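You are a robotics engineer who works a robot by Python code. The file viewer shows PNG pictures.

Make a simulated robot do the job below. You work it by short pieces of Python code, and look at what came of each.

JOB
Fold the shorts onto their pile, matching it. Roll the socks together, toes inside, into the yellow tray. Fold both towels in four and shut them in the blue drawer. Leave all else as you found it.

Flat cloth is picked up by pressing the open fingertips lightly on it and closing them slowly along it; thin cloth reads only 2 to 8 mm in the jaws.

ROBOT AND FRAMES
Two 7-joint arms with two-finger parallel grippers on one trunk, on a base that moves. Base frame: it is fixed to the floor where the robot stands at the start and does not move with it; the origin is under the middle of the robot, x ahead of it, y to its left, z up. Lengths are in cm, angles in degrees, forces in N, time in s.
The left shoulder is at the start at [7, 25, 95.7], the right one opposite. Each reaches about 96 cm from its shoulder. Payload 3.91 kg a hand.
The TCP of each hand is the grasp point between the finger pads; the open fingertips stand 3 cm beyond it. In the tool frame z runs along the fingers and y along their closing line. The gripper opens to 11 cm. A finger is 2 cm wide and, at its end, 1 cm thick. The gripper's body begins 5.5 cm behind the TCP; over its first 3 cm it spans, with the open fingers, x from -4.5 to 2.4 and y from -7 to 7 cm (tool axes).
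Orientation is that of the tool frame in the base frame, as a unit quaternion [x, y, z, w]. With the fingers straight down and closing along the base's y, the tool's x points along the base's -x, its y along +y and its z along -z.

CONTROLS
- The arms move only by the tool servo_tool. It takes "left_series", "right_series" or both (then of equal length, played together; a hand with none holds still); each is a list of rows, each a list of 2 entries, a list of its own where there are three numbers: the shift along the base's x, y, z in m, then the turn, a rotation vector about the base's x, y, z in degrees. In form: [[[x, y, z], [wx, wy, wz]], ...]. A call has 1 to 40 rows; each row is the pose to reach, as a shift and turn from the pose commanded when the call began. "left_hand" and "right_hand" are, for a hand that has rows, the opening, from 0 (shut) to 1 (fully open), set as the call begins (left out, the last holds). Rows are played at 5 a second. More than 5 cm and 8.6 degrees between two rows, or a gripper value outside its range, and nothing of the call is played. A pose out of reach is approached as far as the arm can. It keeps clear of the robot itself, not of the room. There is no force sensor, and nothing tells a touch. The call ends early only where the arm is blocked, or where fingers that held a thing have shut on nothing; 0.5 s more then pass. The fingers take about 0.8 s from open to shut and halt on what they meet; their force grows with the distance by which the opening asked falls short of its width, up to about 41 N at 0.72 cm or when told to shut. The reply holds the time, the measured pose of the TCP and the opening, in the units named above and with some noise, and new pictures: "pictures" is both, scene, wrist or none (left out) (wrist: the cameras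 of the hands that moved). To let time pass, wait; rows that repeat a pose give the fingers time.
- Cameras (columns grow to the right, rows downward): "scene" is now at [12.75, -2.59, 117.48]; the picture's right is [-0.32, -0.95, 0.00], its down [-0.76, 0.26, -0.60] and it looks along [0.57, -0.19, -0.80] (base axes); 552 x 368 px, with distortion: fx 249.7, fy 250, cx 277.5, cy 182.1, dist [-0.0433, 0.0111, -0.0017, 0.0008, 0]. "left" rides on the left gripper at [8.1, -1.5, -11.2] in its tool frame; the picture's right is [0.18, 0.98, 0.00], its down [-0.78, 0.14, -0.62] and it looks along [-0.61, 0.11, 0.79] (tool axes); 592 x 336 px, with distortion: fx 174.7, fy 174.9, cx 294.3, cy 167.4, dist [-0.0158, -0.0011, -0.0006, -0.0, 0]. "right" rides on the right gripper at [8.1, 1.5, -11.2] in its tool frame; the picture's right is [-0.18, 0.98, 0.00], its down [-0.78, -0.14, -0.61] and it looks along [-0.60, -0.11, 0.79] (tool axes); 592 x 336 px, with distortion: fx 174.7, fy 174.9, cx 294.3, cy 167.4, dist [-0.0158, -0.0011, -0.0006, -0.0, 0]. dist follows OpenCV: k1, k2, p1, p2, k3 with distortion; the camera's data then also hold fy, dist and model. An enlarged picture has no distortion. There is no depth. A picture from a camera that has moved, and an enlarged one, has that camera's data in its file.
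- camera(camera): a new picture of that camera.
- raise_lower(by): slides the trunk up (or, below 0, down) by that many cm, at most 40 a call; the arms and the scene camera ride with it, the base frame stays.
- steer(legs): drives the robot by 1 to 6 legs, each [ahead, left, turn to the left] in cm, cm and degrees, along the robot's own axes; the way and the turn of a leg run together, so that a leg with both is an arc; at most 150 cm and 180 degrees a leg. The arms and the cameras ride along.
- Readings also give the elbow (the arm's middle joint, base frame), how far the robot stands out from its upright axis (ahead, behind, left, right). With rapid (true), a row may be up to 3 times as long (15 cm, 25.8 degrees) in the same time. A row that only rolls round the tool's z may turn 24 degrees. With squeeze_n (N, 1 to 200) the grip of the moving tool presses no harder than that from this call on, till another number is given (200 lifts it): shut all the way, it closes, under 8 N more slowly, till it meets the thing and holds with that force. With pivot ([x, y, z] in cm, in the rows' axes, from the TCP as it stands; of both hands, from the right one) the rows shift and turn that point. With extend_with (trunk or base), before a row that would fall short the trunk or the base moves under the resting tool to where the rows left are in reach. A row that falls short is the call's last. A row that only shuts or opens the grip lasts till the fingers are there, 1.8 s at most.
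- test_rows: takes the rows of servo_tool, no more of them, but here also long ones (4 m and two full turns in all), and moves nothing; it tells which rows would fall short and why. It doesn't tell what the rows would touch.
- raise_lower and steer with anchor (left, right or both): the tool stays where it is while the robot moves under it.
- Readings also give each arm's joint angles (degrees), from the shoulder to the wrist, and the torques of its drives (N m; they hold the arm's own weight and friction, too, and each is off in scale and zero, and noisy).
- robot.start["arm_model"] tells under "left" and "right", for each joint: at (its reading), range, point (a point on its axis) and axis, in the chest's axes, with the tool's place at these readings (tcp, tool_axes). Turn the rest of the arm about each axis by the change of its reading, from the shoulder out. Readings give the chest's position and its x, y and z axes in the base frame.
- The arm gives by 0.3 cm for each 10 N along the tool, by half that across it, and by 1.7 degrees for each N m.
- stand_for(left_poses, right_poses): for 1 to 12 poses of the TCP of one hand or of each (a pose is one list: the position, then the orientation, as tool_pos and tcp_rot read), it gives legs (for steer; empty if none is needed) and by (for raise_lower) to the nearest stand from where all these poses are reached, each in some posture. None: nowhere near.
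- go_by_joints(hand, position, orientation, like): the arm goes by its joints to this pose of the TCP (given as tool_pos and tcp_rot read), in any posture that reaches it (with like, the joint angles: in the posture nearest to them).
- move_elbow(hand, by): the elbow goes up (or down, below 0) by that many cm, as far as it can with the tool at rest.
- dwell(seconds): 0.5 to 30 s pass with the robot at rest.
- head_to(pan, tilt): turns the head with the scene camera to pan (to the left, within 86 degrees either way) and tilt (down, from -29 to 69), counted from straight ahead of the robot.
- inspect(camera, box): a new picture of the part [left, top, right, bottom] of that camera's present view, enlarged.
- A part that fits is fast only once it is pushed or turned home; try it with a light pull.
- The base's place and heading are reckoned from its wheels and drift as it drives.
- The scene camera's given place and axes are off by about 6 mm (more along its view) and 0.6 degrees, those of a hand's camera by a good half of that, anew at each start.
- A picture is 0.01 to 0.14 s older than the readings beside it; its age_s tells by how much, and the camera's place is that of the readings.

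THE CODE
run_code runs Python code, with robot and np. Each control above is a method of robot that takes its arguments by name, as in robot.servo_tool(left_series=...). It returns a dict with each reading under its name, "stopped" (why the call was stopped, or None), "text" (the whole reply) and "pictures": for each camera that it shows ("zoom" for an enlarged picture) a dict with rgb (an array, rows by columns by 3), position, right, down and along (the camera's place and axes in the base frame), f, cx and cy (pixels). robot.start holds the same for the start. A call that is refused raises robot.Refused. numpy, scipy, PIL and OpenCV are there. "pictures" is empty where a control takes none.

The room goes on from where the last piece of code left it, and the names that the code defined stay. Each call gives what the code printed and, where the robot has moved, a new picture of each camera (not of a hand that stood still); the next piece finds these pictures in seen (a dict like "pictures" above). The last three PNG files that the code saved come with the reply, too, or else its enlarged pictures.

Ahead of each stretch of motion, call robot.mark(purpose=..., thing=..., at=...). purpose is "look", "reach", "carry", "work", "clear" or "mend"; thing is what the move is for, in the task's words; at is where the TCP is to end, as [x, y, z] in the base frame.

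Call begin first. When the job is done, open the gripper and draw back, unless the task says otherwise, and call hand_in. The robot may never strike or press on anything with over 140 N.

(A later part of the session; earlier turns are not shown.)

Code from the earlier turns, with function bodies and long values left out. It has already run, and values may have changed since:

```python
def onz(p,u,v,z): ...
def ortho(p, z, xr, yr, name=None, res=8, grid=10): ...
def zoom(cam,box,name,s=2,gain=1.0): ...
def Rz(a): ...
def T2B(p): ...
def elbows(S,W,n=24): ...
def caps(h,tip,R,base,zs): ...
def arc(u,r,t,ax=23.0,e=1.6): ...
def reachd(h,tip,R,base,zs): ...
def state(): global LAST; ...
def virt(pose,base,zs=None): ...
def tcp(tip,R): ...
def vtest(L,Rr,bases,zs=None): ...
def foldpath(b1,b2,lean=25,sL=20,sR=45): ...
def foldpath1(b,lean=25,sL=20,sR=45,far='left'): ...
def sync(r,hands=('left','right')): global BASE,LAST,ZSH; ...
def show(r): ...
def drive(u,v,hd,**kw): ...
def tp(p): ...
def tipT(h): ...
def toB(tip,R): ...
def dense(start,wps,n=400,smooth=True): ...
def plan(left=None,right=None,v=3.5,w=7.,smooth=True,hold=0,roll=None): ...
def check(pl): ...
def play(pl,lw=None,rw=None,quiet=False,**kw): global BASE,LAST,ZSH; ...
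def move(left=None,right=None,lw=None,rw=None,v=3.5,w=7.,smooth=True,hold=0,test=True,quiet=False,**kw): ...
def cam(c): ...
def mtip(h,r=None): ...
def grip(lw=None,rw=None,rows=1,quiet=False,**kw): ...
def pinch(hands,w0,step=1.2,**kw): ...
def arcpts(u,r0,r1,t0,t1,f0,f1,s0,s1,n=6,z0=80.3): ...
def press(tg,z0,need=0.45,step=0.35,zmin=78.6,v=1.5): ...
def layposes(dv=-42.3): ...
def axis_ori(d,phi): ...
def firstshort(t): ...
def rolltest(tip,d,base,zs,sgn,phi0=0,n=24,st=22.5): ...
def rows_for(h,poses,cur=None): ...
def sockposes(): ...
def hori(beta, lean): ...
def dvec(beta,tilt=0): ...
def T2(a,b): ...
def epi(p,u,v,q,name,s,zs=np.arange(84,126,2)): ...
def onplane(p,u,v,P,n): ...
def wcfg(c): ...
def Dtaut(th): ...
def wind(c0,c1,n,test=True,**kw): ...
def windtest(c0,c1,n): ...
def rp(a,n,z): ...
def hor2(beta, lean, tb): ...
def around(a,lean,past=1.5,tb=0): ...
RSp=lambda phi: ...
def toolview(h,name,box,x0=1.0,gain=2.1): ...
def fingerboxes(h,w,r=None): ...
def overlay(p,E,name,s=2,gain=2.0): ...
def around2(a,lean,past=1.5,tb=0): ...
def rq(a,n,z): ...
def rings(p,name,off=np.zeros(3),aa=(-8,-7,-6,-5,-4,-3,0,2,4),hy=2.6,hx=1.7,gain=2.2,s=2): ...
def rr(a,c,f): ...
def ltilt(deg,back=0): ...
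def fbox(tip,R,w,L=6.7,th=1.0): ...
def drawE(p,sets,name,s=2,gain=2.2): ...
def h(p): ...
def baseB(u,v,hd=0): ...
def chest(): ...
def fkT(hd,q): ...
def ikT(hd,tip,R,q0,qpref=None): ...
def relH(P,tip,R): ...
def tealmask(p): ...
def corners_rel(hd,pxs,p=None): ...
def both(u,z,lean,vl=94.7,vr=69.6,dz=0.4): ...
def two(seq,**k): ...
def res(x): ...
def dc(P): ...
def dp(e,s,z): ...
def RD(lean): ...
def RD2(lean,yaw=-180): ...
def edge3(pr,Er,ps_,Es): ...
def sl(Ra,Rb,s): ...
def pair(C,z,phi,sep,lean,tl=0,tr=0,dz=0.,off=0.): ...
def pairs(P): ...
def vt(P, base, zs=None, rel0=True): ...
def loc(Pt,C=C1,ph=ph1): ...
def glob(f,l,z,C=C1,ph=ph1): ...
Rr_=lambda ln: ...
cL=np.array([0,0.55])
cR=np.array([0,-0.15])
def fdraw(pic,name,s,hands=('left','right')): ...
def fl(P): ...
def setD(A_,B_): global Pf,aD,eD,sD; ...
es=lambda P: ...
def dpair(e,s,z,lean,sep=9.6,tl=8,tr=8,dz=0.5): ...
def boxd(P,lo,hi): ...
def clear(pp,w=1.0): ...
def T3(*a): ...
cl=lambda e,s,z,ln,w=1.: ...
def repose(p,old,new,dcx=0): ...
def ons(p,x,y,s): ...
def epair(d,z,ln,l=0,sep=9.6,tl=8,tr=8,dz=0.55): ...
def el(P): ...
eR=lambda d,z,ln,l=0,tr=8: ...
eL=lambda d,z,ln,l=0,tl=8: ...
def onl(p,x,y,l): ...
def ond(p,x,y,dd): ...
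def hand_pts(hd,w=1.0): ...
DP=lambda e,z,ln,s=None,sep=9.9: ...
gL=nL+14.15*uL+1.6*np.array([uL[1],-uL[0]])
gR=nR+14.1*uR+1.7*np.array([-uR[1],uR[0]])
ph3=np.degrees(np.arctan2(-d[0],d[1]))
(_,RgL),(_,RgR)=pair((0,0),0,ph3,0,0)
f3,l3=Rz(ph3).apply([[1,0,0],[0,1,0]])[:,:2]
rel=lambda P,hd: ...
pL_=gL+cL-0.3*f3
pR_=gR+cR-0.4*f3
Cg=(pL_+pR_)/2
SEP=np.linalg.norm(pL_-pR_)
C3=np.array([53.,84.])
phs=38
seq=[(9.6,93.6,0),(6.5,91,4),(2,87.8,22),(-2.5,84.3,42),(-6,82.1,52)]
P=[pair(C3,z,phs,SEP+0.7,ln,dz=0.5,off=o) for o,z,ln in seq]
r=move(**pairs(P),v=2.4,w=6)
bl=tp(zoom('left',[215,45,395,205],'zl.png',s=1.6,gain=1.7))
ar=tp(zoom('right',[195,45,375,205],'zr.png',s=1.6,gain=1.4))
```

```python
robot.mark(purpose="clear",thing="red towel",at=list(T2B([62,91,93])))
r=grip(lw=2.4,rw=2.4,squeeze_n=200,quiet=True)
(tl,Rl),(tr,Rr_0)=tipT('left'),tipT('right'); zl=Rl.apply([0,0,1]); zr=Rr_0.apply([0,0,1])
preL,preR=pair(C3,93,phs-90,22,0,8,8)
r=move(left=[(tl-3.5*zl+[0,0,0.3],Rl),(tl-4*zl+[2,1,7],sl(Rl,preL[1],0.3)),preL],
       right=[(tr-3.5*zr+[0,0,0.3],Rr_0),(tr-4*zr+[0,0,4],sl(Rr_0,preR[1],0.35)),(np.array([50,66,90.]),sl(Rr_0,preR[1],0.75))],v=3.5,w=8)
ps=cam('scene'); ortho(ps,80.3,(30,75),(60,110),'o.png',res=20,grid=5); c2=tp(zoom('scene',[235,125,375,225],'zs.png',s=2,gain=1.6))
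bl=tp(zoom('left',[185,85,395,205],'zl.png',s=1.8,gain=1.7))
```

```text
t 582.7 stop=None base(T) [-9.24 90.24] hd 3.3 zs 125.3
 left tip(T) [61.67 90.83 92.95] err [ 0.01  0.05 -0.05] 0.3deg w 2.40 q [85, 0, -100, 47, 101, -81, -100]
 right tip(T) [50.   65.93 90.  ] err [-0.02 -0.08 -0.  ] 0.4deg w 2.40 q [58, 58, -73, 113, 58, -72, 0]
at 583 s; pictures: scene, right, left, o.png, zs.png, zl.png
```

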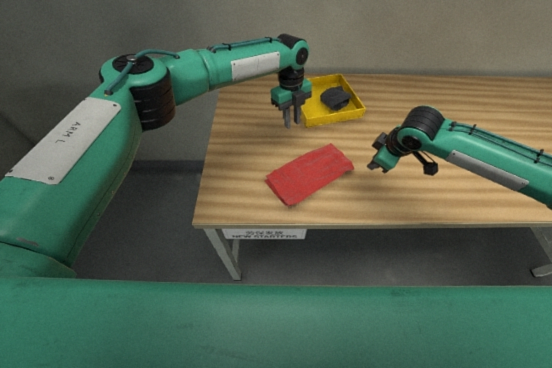

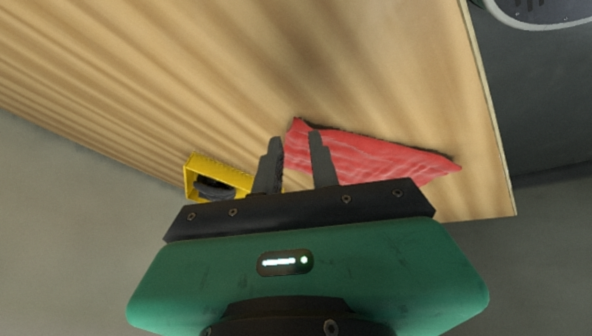

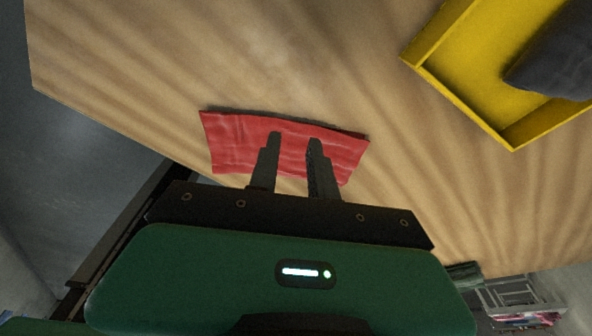

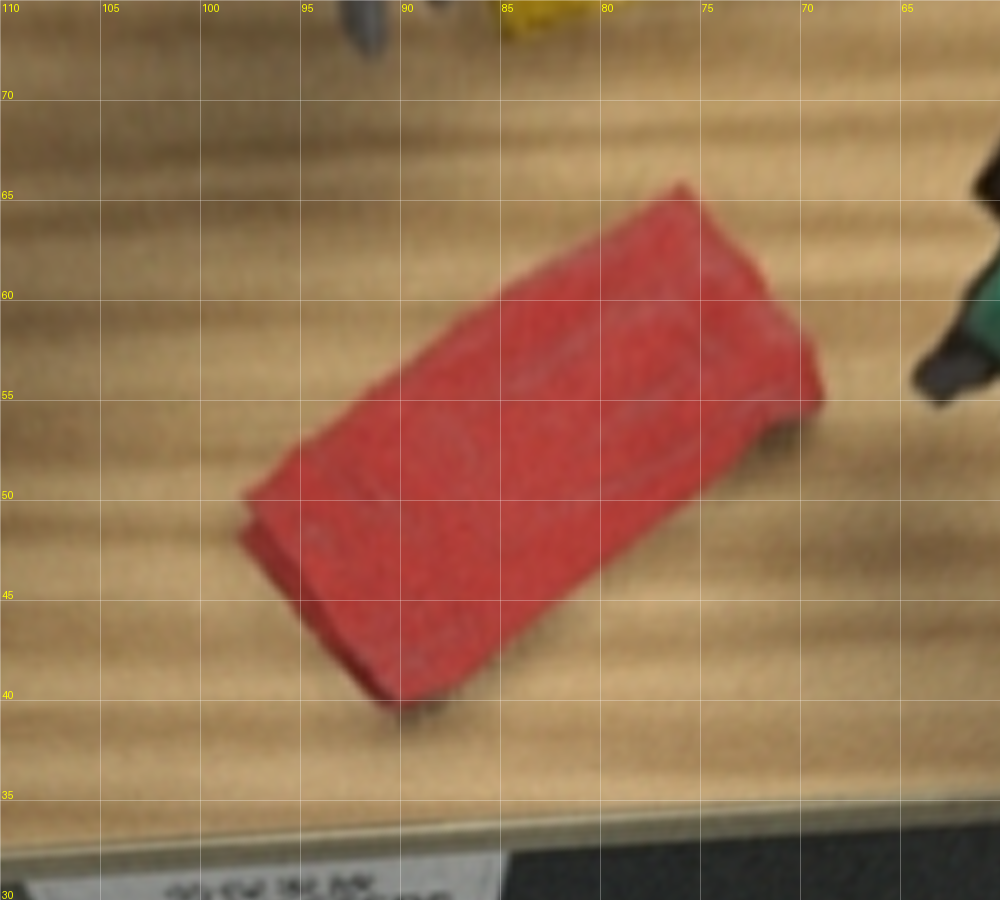

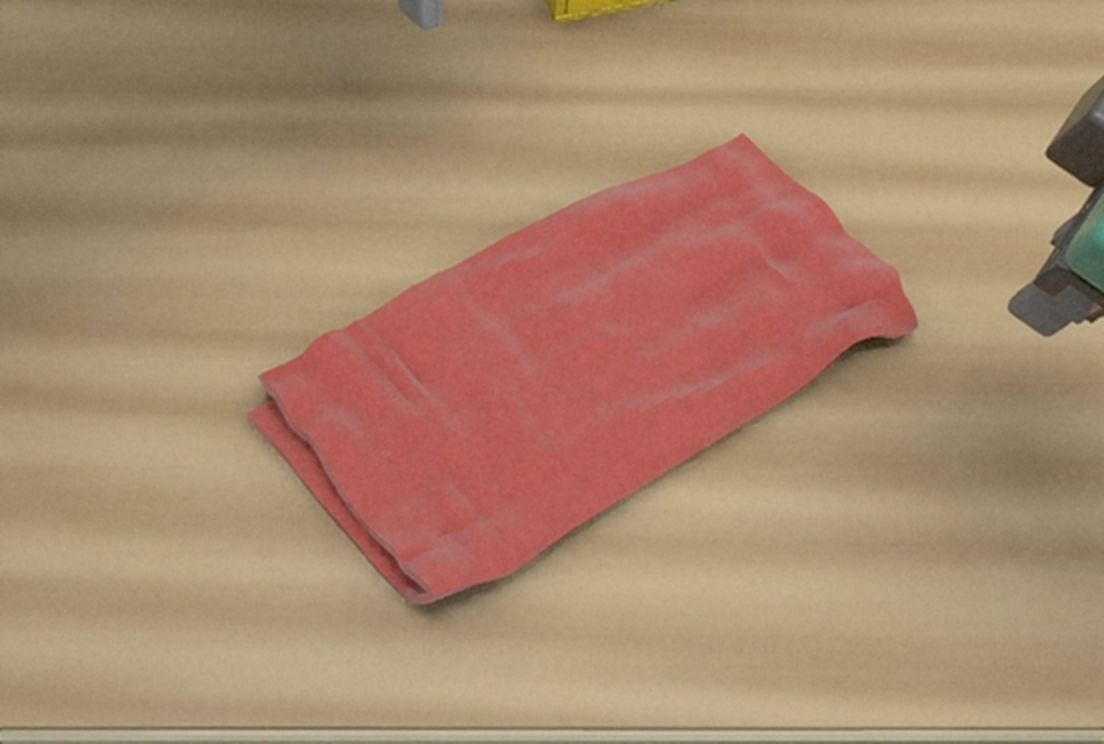

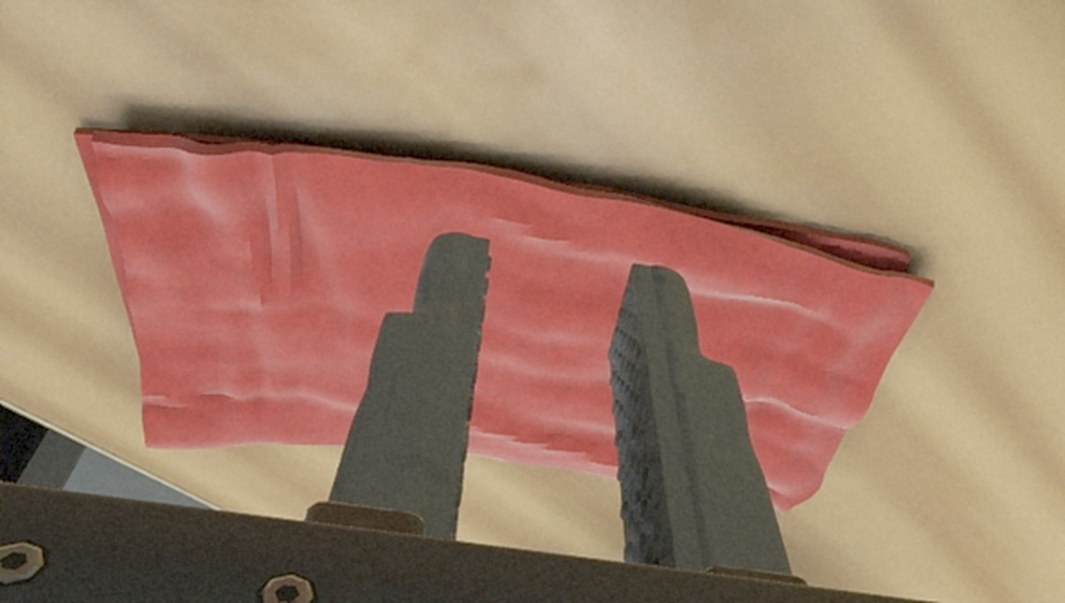

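```python
g=lambda x,y,z:onz(c2,x/2,y/2,z)[:2]
oLt,oLb,oR_=g(260,377,80.9),g(247,413,79.9),g(743,134,80.6); tL_,tR_=g(415,602,80.4),g(918,327,80.5); mo,mt=g(495,247,80.5),g(690,457,80.3)
ax=((oR_-(oLt+oLb)/2)+(tR_-tL_))/2; ph2=np.degrees(np.arctan2(ax[1],ax[0])); f2,l2=Rz(ph2).apply([[1,0,0],[0,1,0]])[:,:2]
print(ph2,[fl(np.r_[x,0]) for x in (oLt,oLb,oR_,tL_,tR_,mo,mt)])
fo=((oLt+oLb)/2+oR_)@f2/2; ft=(tL_+tR_)@f2/2
gL=(fo-0.15)*f2+(mo@l2-2.0)*l2; gR=(ft-0.55)*f2+(mt@l2+1.9)*l2; print(fl(np.r_[gL,0]),fl(np.r_[gR,0]),np.linalg.norm(gL-gR))
(_,RgL),(_,RgR)=pair((0,0),0,ph2,0,0,8,8)
robot.mark(purpose="reach",thing="red towel",at=list(T2B([*gL,80.6])))
r=move(left=[([*(gL+cL+3*l2),89],RgL),([*(gL+cL+0.5*l2),85],RgL),([*(gL+cL),82.3],RgL)],
       right=[([*(gR+cR-3*l2+4*f2),88.5],sl(tipT('right')[1],RgR,0.7)),([*(gR+cR-0.6*l2),85],RgR),([*(gR+cR),82.0],RgR)],lw=4.6,rw=4.6,v=3.5,w=8)
bl=tp(zoom('left',[115,75,475,205],'zl.png',s=2,gain=1.6)); ar=tp(zoom('right',[115,75,475,205],'zr.png',s=2,gain=1.3))
```

```text
-54.19496615425177 [array([-50.15,  97.38]), array([-51.29,  96.66]), array([-23.16,  97.46]), array([-50.38,  84.76]), array([-23.81,  84.31]), array([-37.15,  98.15]), array([-36.58,  84.38])]
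[-37.09  96.15] [-37.65  86.28] 9.891080515945081
t 585.0 stop=None base(T) [-9.24 90.24] hd 3.3 zs 125.2
 left tip(T) [56.25 86.93 82.23] err [-0.03  0.03 -0.07] 0.3deg w 4.60 q [78, -2, -105, 52, 98, -72, -95]
 right tip(T) [47.92 80.8  81.93] err [-0.04 -0.06 -0.07] 0.3deg w 4.60 q [54, 35, -75, 101, 56, -82, 30]
at 585 s; pictures: scene, right, left, zl.png, zr.png
```

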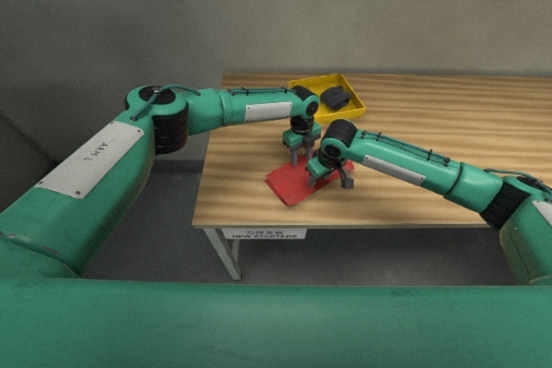

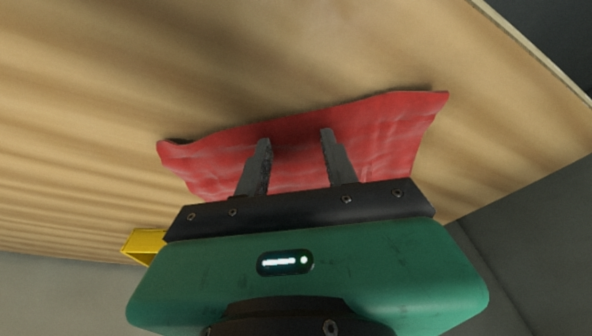

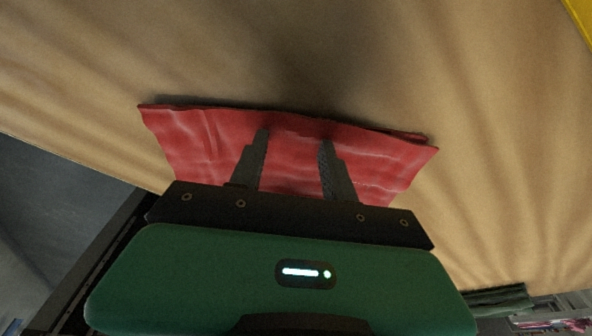

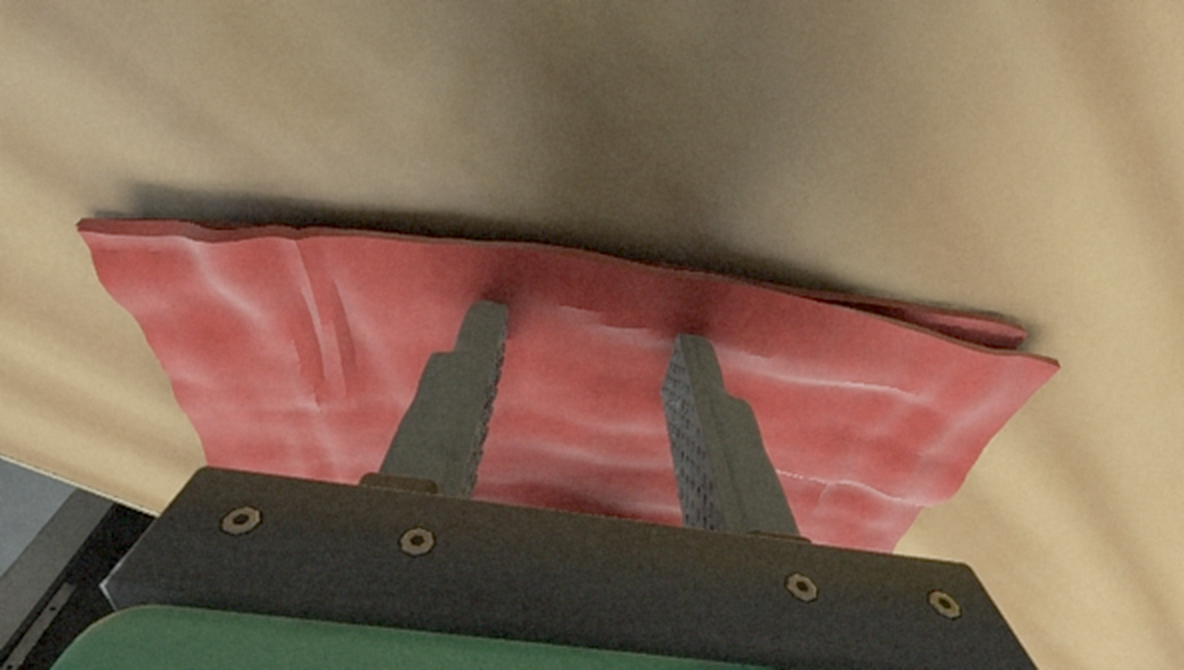

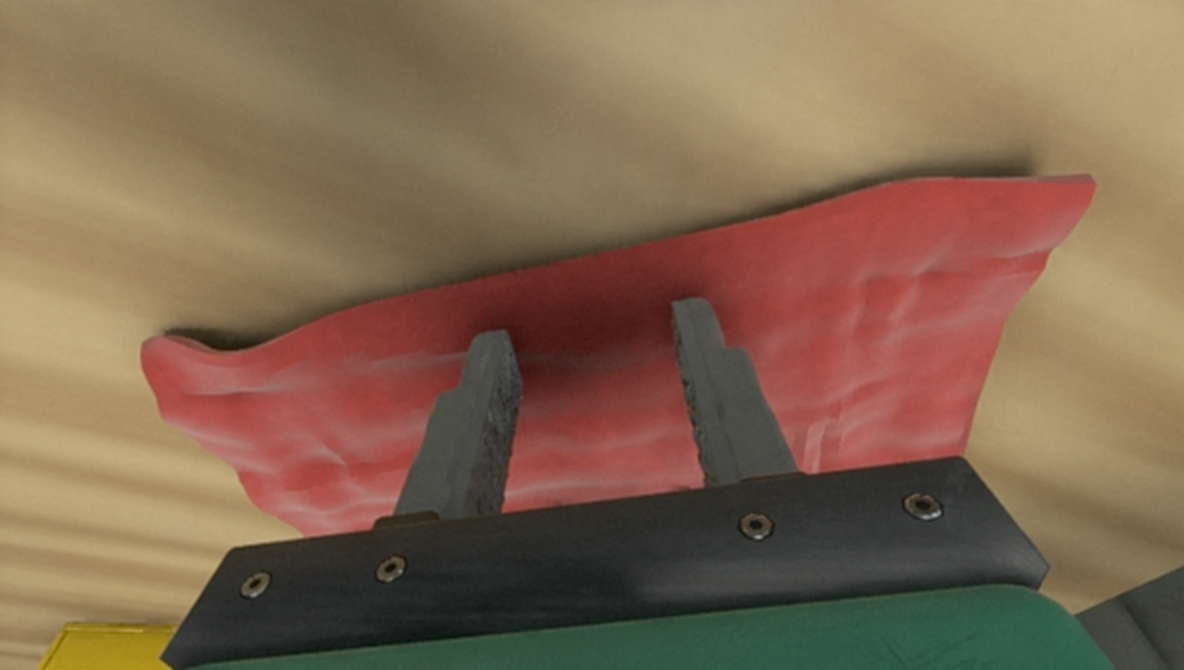

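```python
print('left tip',fl(mtip('left')),'ends',fl(onz(bl,77/2,228/2,81.3)),fl(onz(bl,1058/2,365/2,81.5)),fl(onz(bl,1028/2,333/2,80.6)),'edge',fl(onz(bl,600/2,255/2,81.0)))
print('right tip',fl(mtip('right')),'ends',fl(onz(ar,140/2,348/2,80.4)),fl(onz(ar,1096/2,183/2,80.4)),'edge',fl(onz(ar,590/2,255/2,80.2)))
```

```text
left tip [-37.59  96.47] ends [-51.77  96.96] [-23.31  98.11] [-24.14  98.49] edge [-37.79  98.74]
right tip [-37.49  86.13] ends [-23.43  84.51] [-51.23  84.5 ] edge [-37.92  84.14]
at 585 s; pictures: none, as the robot has not moved
```

```python
pL_=gL+cL-0.15*f2; pR_=gR+cR-0.35*f2
r=press({'left':(*pL_,RgL),'right':(*pR_,RgR)},{'left':80.35,'right':79.7})
r=grip(lw=0,rw=0,squeeze_n=7.5,quiet=True); print(r['left_gripper_width'],r['right_gripper_width'])
r=grip(lw=0,rw=0,squeeze_n=22,rows=1,quiet=True); print(r['left_gripper_width'],r['right_gripper_width'])
Cg=(pL_+pR_)/2; d=pL_-pR_; SEP=float(np.linalg.norm(d)); phg=np.degrees(np.arctan2(-d[0],d[1])); print(SEP,phg)
E0=np.array([33.95,90.])+Rz(3.4).apply([0,-18,0])[:2]
robot.mark(purpose="work",thing="red towel",at=list(T2B([*(E0+[9,0]),82])))
P=[pair(Cg,86,phg,SEP,0,8,8,0.6),pair(Cg,95,phg,SEP,0,8,8,0.6),pair((40,77),97,-20,SEP,-4,8,8,0.55),epair(-6,95,-10,0,SEP),epair(-6.5,88,-13,0,SEP)]
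r=move(**pairs(P),v=2.6,w=6)
bl=tp(zoom('left',[205,45,385,205],'zl.png',s=1.6,gain=1.6)); ar=tp(zoom('right',[205,45,385,205],'zr.png',s=1.6,gain=1.4)); c2=tp(zoom('scene',[290,170,420,270],'zs.png',s=2,gain=1.6))
```

```text
left cmd 80.35 at 80.89 lag 0.54 [19.44, -2.72, 3.88, -0.23]
right cmd 79.70 at 80.31 lag 0.61 [14.77, 3.42, 2.86, 2.56]
1.56 1.68
1.04 0.6
10.286693496772719 -55.242514045826084
t 593.9 stop=None base(T) [-9.24 90.24] hd 3.3 zs 125.2
 left tip(T) [28.09 76.67 88.55] err [-0.14 -0.1   0.01] 0.4deg w 0.80 q [86, -2, -110, 99, 95, -61, 9]
 right tip(T) [28.7  66.51 88.  ] err [-0.13 -0.03 -0.  ] 0.5deg w 0.48 q [50, 65, -72, 127, 81, -84, -30]
at 595 s; pictures: scene, right, left, zl.png, zr.png, zs.png
```

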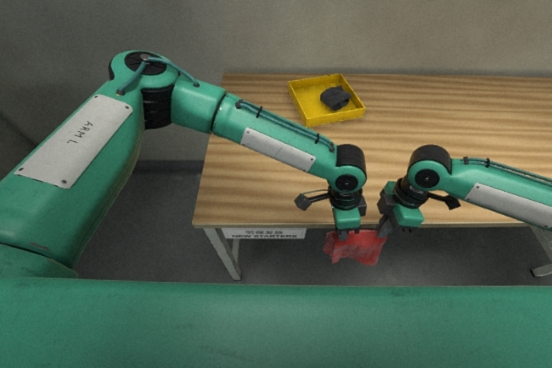

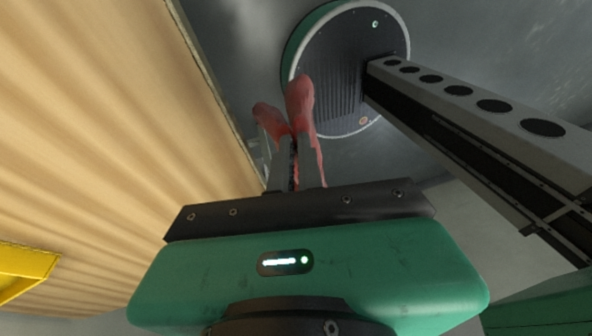

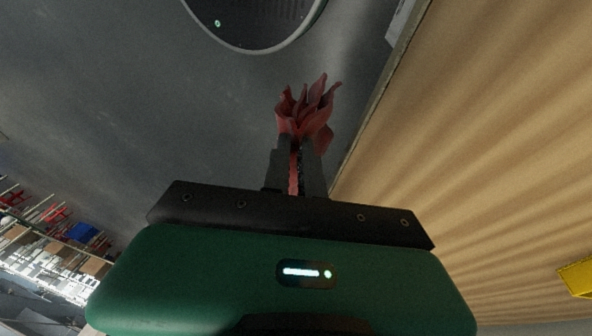

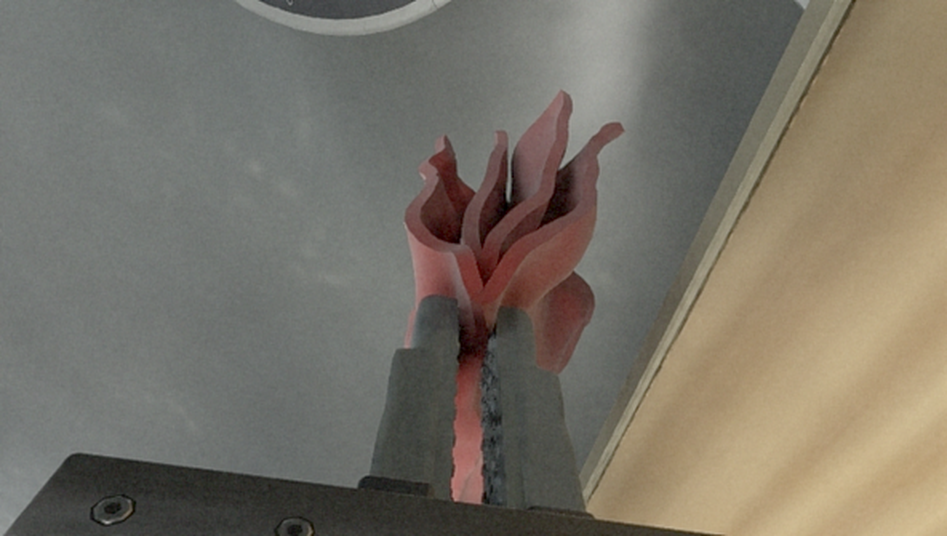

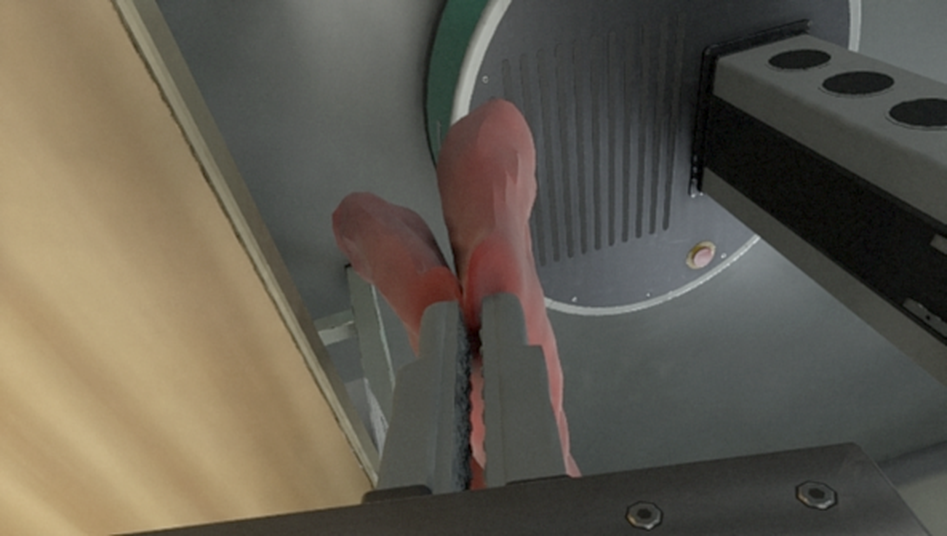

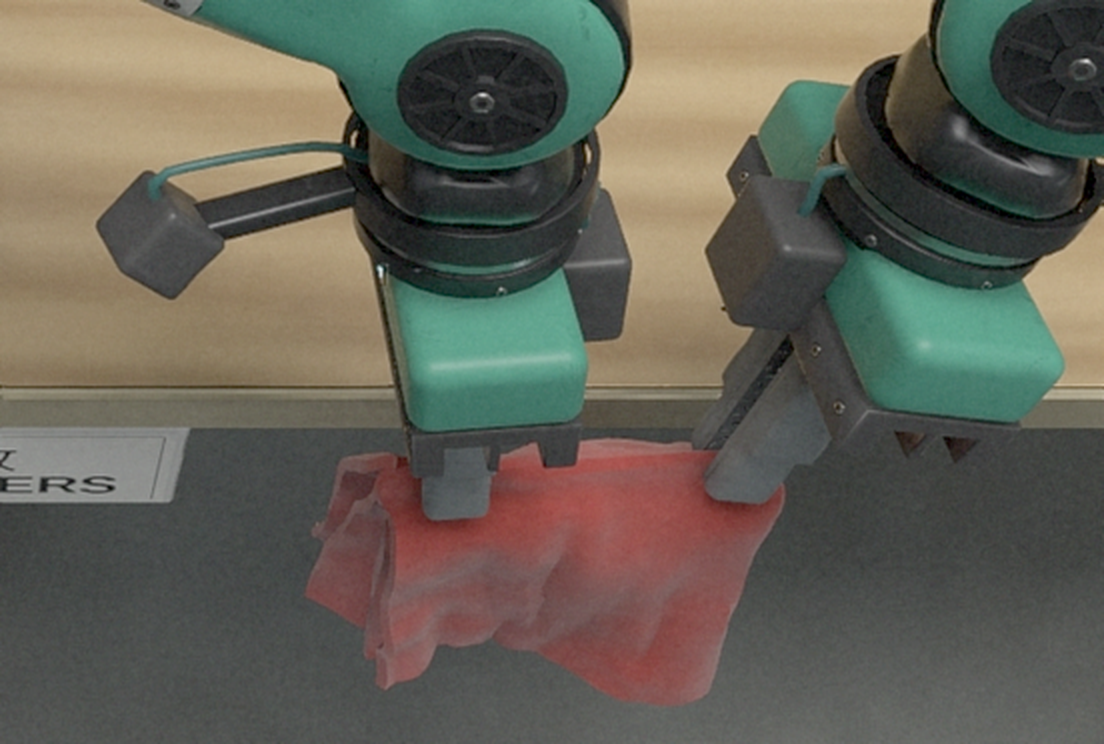

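```python
r=move(**pairs([epair(d,z,ln,0,SEP+0.2) for d,z,ln in [(-6,85.5,-16),(-3,83.4,-23),(3,82.4,-32),(8.0,81.5,-33)]]),v=2,w=6)
bl=tp(zoom('left',[175,45,375,205],'zl.png',s=1.8,gain=1.6)); ar=tp(zoom('right',[215,45,415,205],'zr.png',s=1.8,gain=1.4)); c2=tp(zoom('scene',[290,160,410,260],'zs.png',s=2,gain=1.6))
```

```text
t 599.0 stop=None base(T) [-9.24 90.24] hd 3.3 zs 125.2
 left tip(T) [42.57 77.67 82.08] err [-0.13 -0.05  0.04] 0.4deg w 0.80 q [72, -8, -103, 51, 116, -81, -34]
 right tip(T) [43.19 67.29 81.48] err [-0.11  0.03 -0.03] 0.3deg w 0.48 q [56, 42, -75, 81, 93, -99, -50]
at 600 s; pictures: scene, right, left, zl.png, zr.png, zs.png
```

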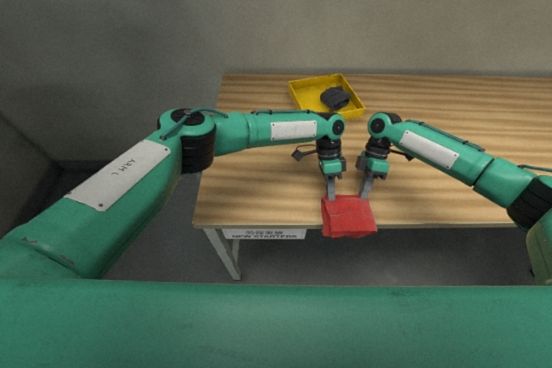

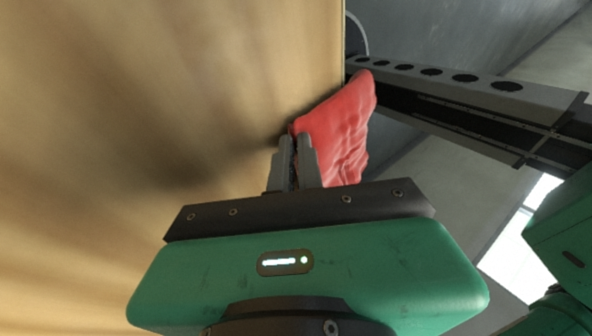

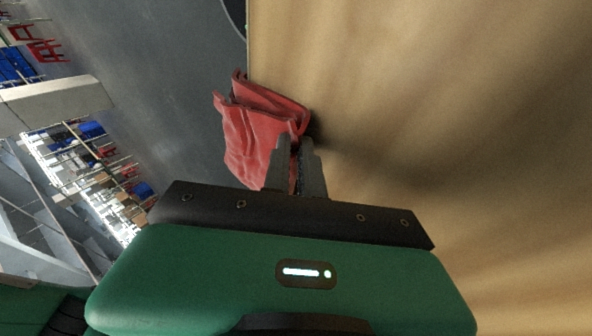

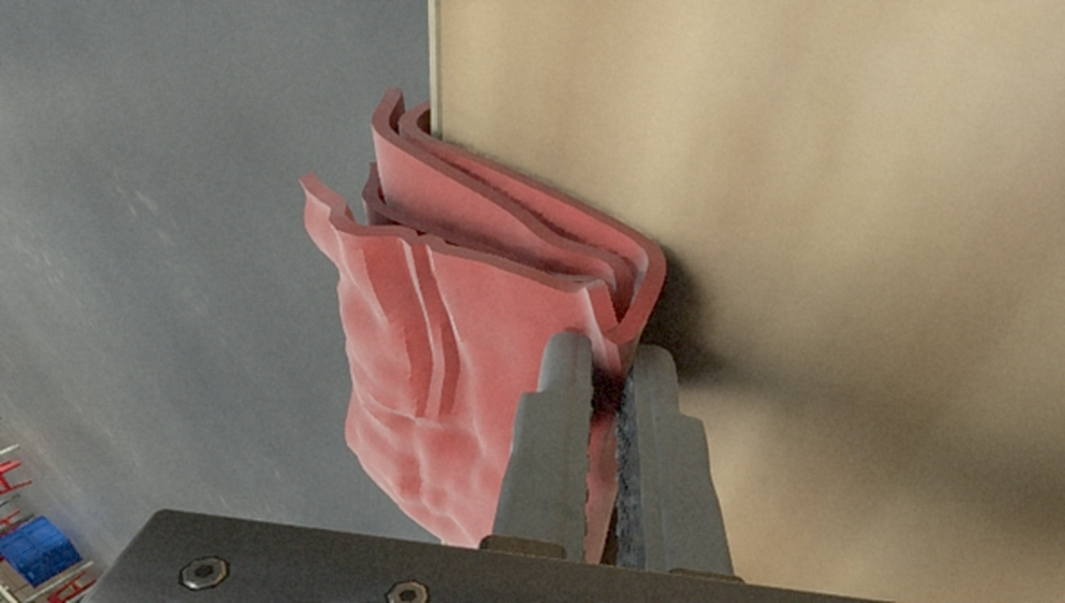

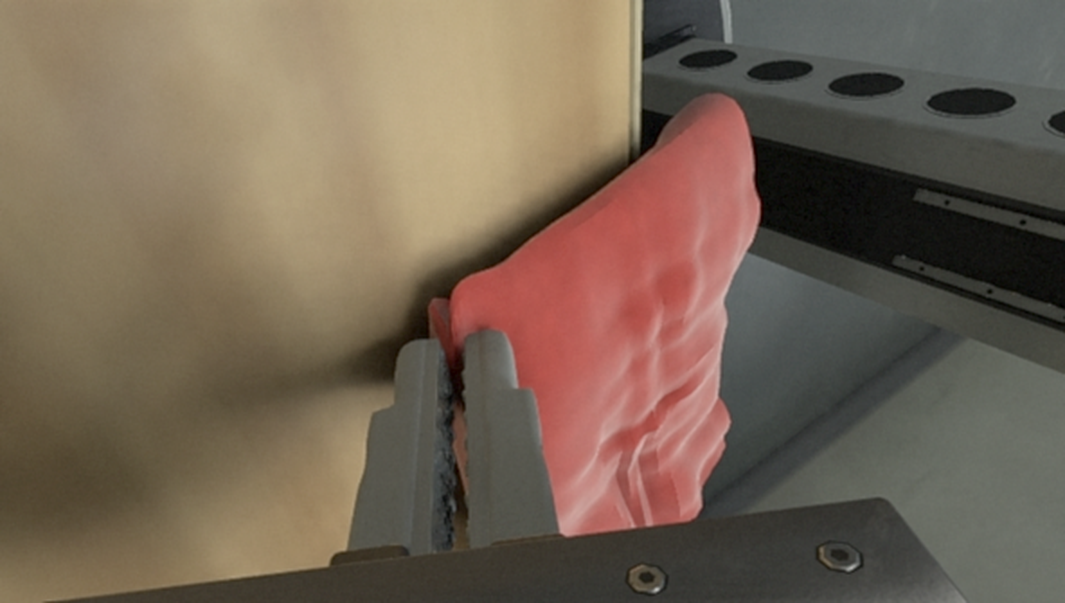

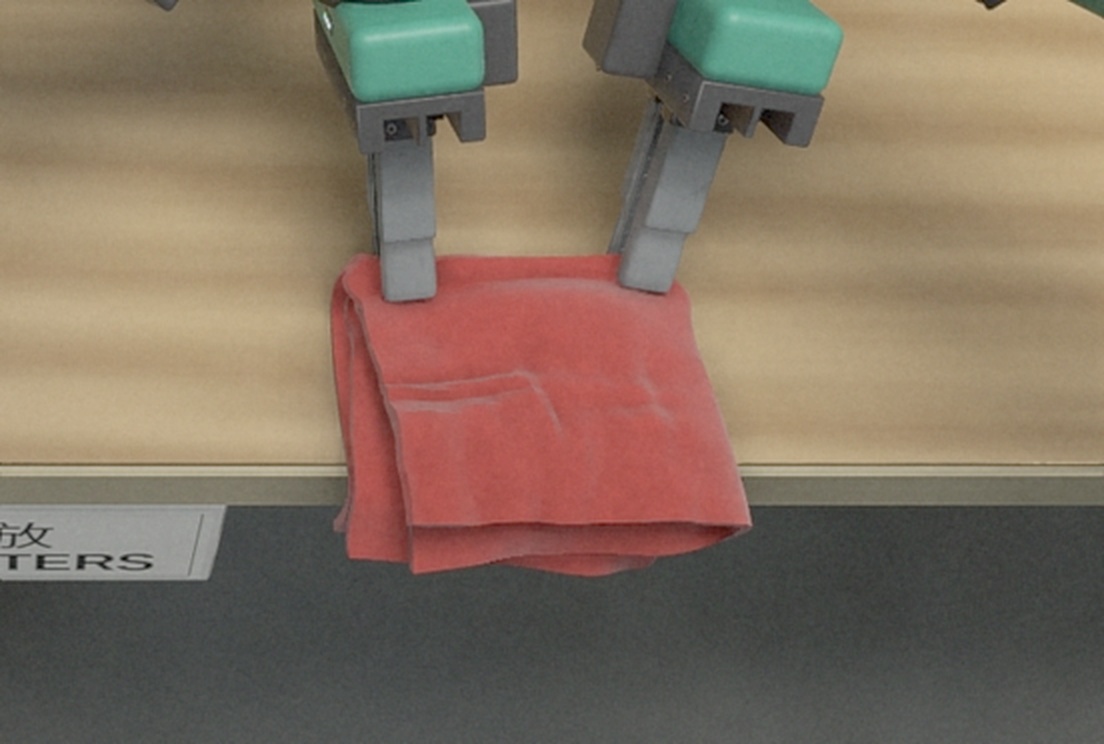

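```python
r=move(**pairs([epair(9.5,81.3,-34,0,SEP+0.2)]),v=0.8,w=6)
bl=tp(zoom('left',[175,45,375,205],'zl.png',s=1.8,gain=1.6)); ar=tp(zoom('right',[215,45,415,205],'zr.png',s=1.8,gain=1.4)); c2=tp(zoom('scene',[290,160,410,260],'zs.png',s=2,gain=1.6))
print(el(onz(c2,0,464/2,79.6)),el(onz(c2,1100/2,464/2,79.6)))
```

```text
t 600.5 stop=None base(T) [-9.24 90.24] hd 3.3 zs 125.2
 left tip(T) [44.02 77.66 81.92] err [-0.17 -0.15  0.07] 0.2deg w 0.80 q [72, -10, -102, 44, 116, -84, -38]
 right tip(T) [44.69 67.39 81.27] err [-0.13  0.03 -0.03] 0.2deg w 0.48 q [57, 39, -75, 76, 93, -100, -52]
[ 0.13 21.33 79.6 ] [  0.24 -22.19  79.6 ]
at 601 s; pictures: scene, right, left, zl.png, zr.png, zs.png
```

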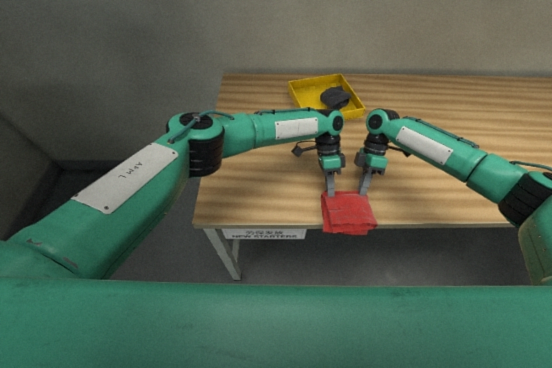

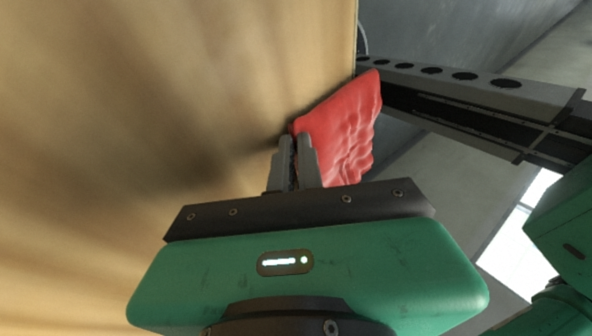

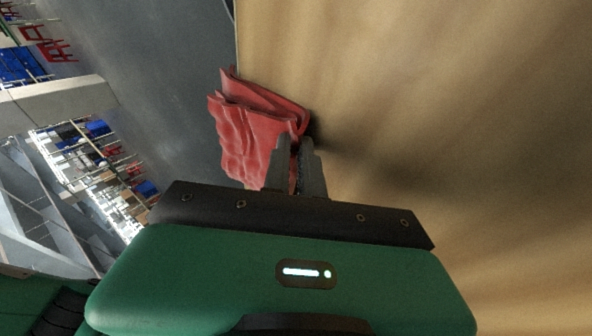

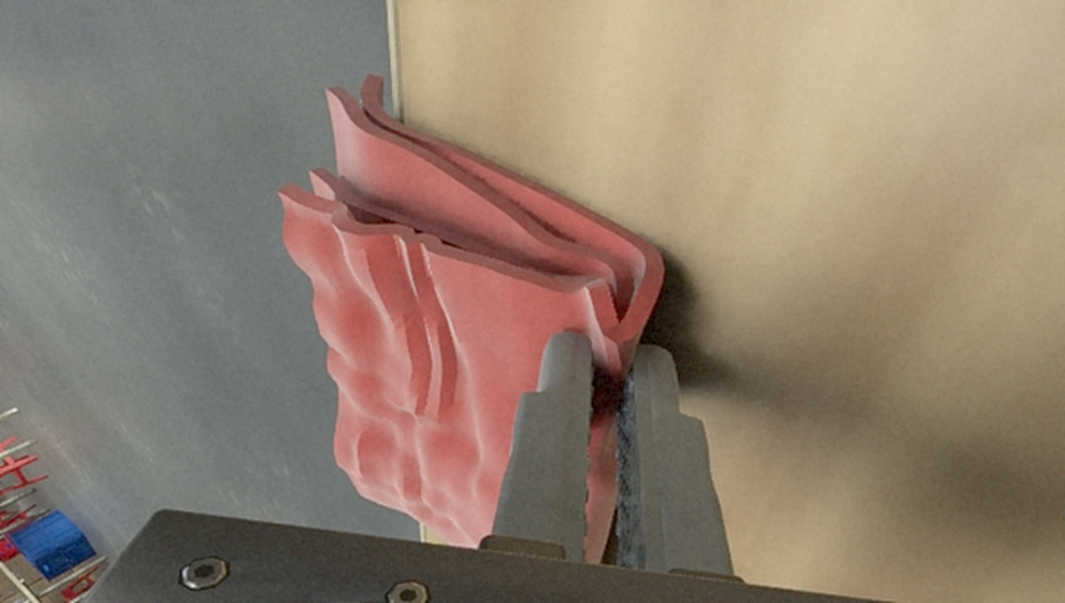

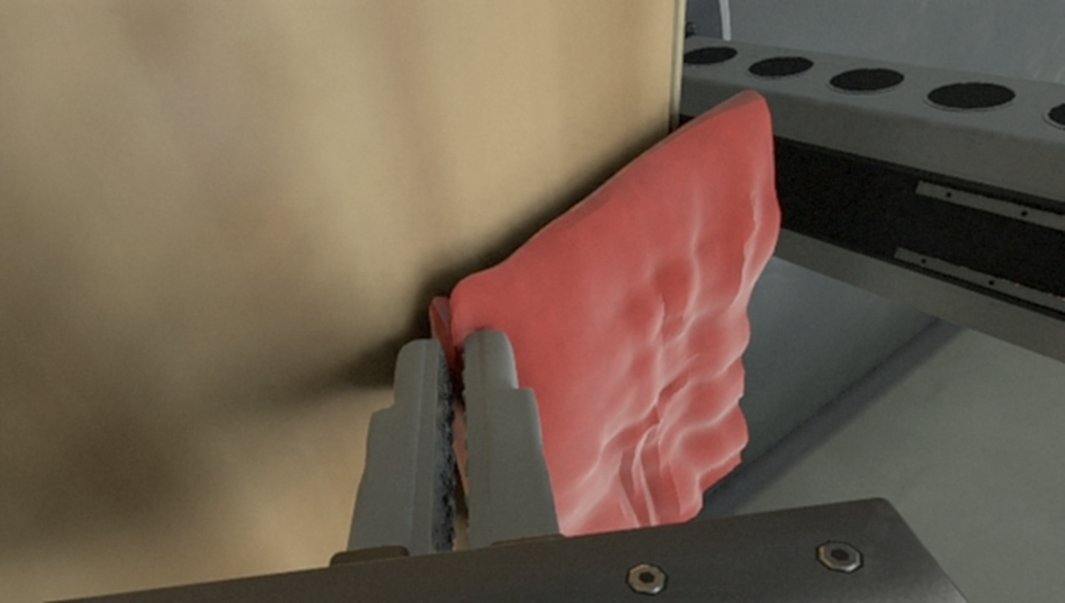

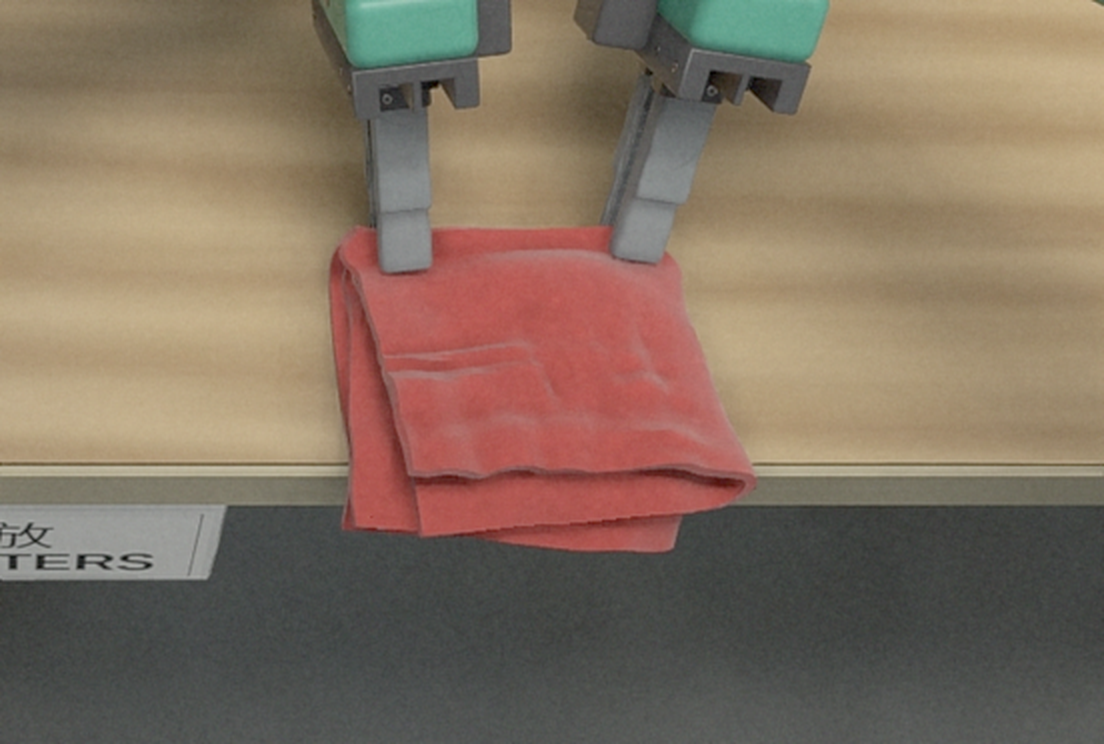

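```python
k=1/1.8
for n,ps_,pl_ in (('bottom',(344,529),(370,77)),('3rd',(353,528),(328,90)),('2nd',(421,535),(312,172)),('top',(409,473),(279,193))): print(n,el(T3((c2,ps_[0]/2,ps_[1]/2),(bl,pl_[0]*k,pl_[1]*k))))
print('top tube',el(T3((c2,756/2,483/2),(ar,752*k,91*k))),'bottom tube',[el(onz(c2,672/2,548/2,z)) for z in (77.5,78.5,79.3)])
print('fold ends',el(onz(c2,335/2,255/2,80.8)),el(onz(c2,675/2,258/2,81)))
c3=tp(zoom('scene',[318,208,384,242],'zs.png',s=2,gain=1.8))
```

```text
bottom [-2.33  7.87 79.02]
3rd [-2.76  7.65 80.23]
2nd [-3.26  5.18 80.82]
top [-1.67  5.79 83.04]
top tube [-1.3  -8.02 80.97] bottom tube [array([-2.47, -5.37, 77.5 ]), array([-2.87, -4.99, 78.5 ]), array([-3.19, -4.69, 79.3 ])]
fold ends [ 9.07  7.4  80.8 ] [ 8.84 -6.67 81.  ]
at 601 s; pictures: zs.png
```

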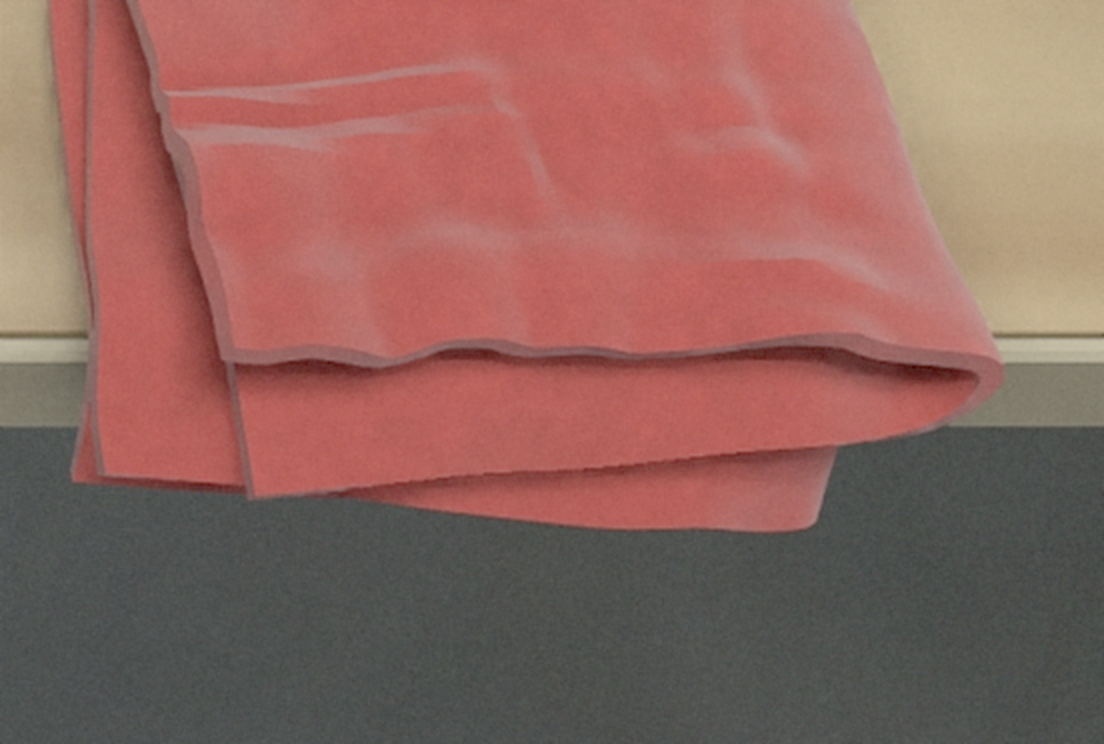

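```python
SG=9.0; lG=0.45
wp=[epair(12,85.3,-33,0,SEP+0.2),epair(5,90,0,0.2,11),epair(-5,86,45,0.4,10.5),epair(-6.5,80.4,72,lG,SG)]
print(check(plan(**pairs(wp+[epair(-0.3,80.2,72,lG,SG),epair(-1,84,70,lG,SG),epair(-1,93,58,lG+8,SG)]),v=3.5,w=8)))
robot.mark(purpose="reach",thing="red towel",at=list(T2B([*E0,80.2])))
r=grip(lw=2.4,rw=2.4,squeeze_n=200,quiet=True)
r=move(**pairs(wp[:1]),v=2.5,quiet=True)
r=move(**pairs(wp[1:]),lw=7.5,rw=7.5,v=3.5,w=8)
bl=tp(zoom('left',[175,55,415,205],'zl.png',s=1.8,gain=1.7)); ar=tp(zoom('right',[175,55,415,205],'zr.png',s=1.8,gain=1.6)); c2=tp(zoom('scene',[300,175,420,275],'zs.png',s=2,gain=1.6)); fdraw(c2,'zs.png',2)
```

```text
right hand would fall short: row 22 (row 22: joint 4 at its end (1 is at the shoulder); short by 1.3 cm and 1.0 degrees; the last pose is in reach with the trunk moved by 5.0 cm; with extend_with the robot looks for a place from which the rows are in reach)
t 606.9 stop=None base(T) [-9.24 90.24] hd 3.3 zs 125.3
 left tip(T) [28.1  76.67 80.89] err [-0.14  0.08 -0.06] 0.3deg w 7.48 q [41, -5, -117, 97, -31, -107, 18]
 right tip(T) [28.72 67.6  80.3 ] err [-0.05 -0.   -0.11] 0.4deg w 7.44 q [9, 62, -86, 125, -66, -67, 25]
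at 607 s; pictures: scene, right, left, zl.png, zr.png, zs.png
```

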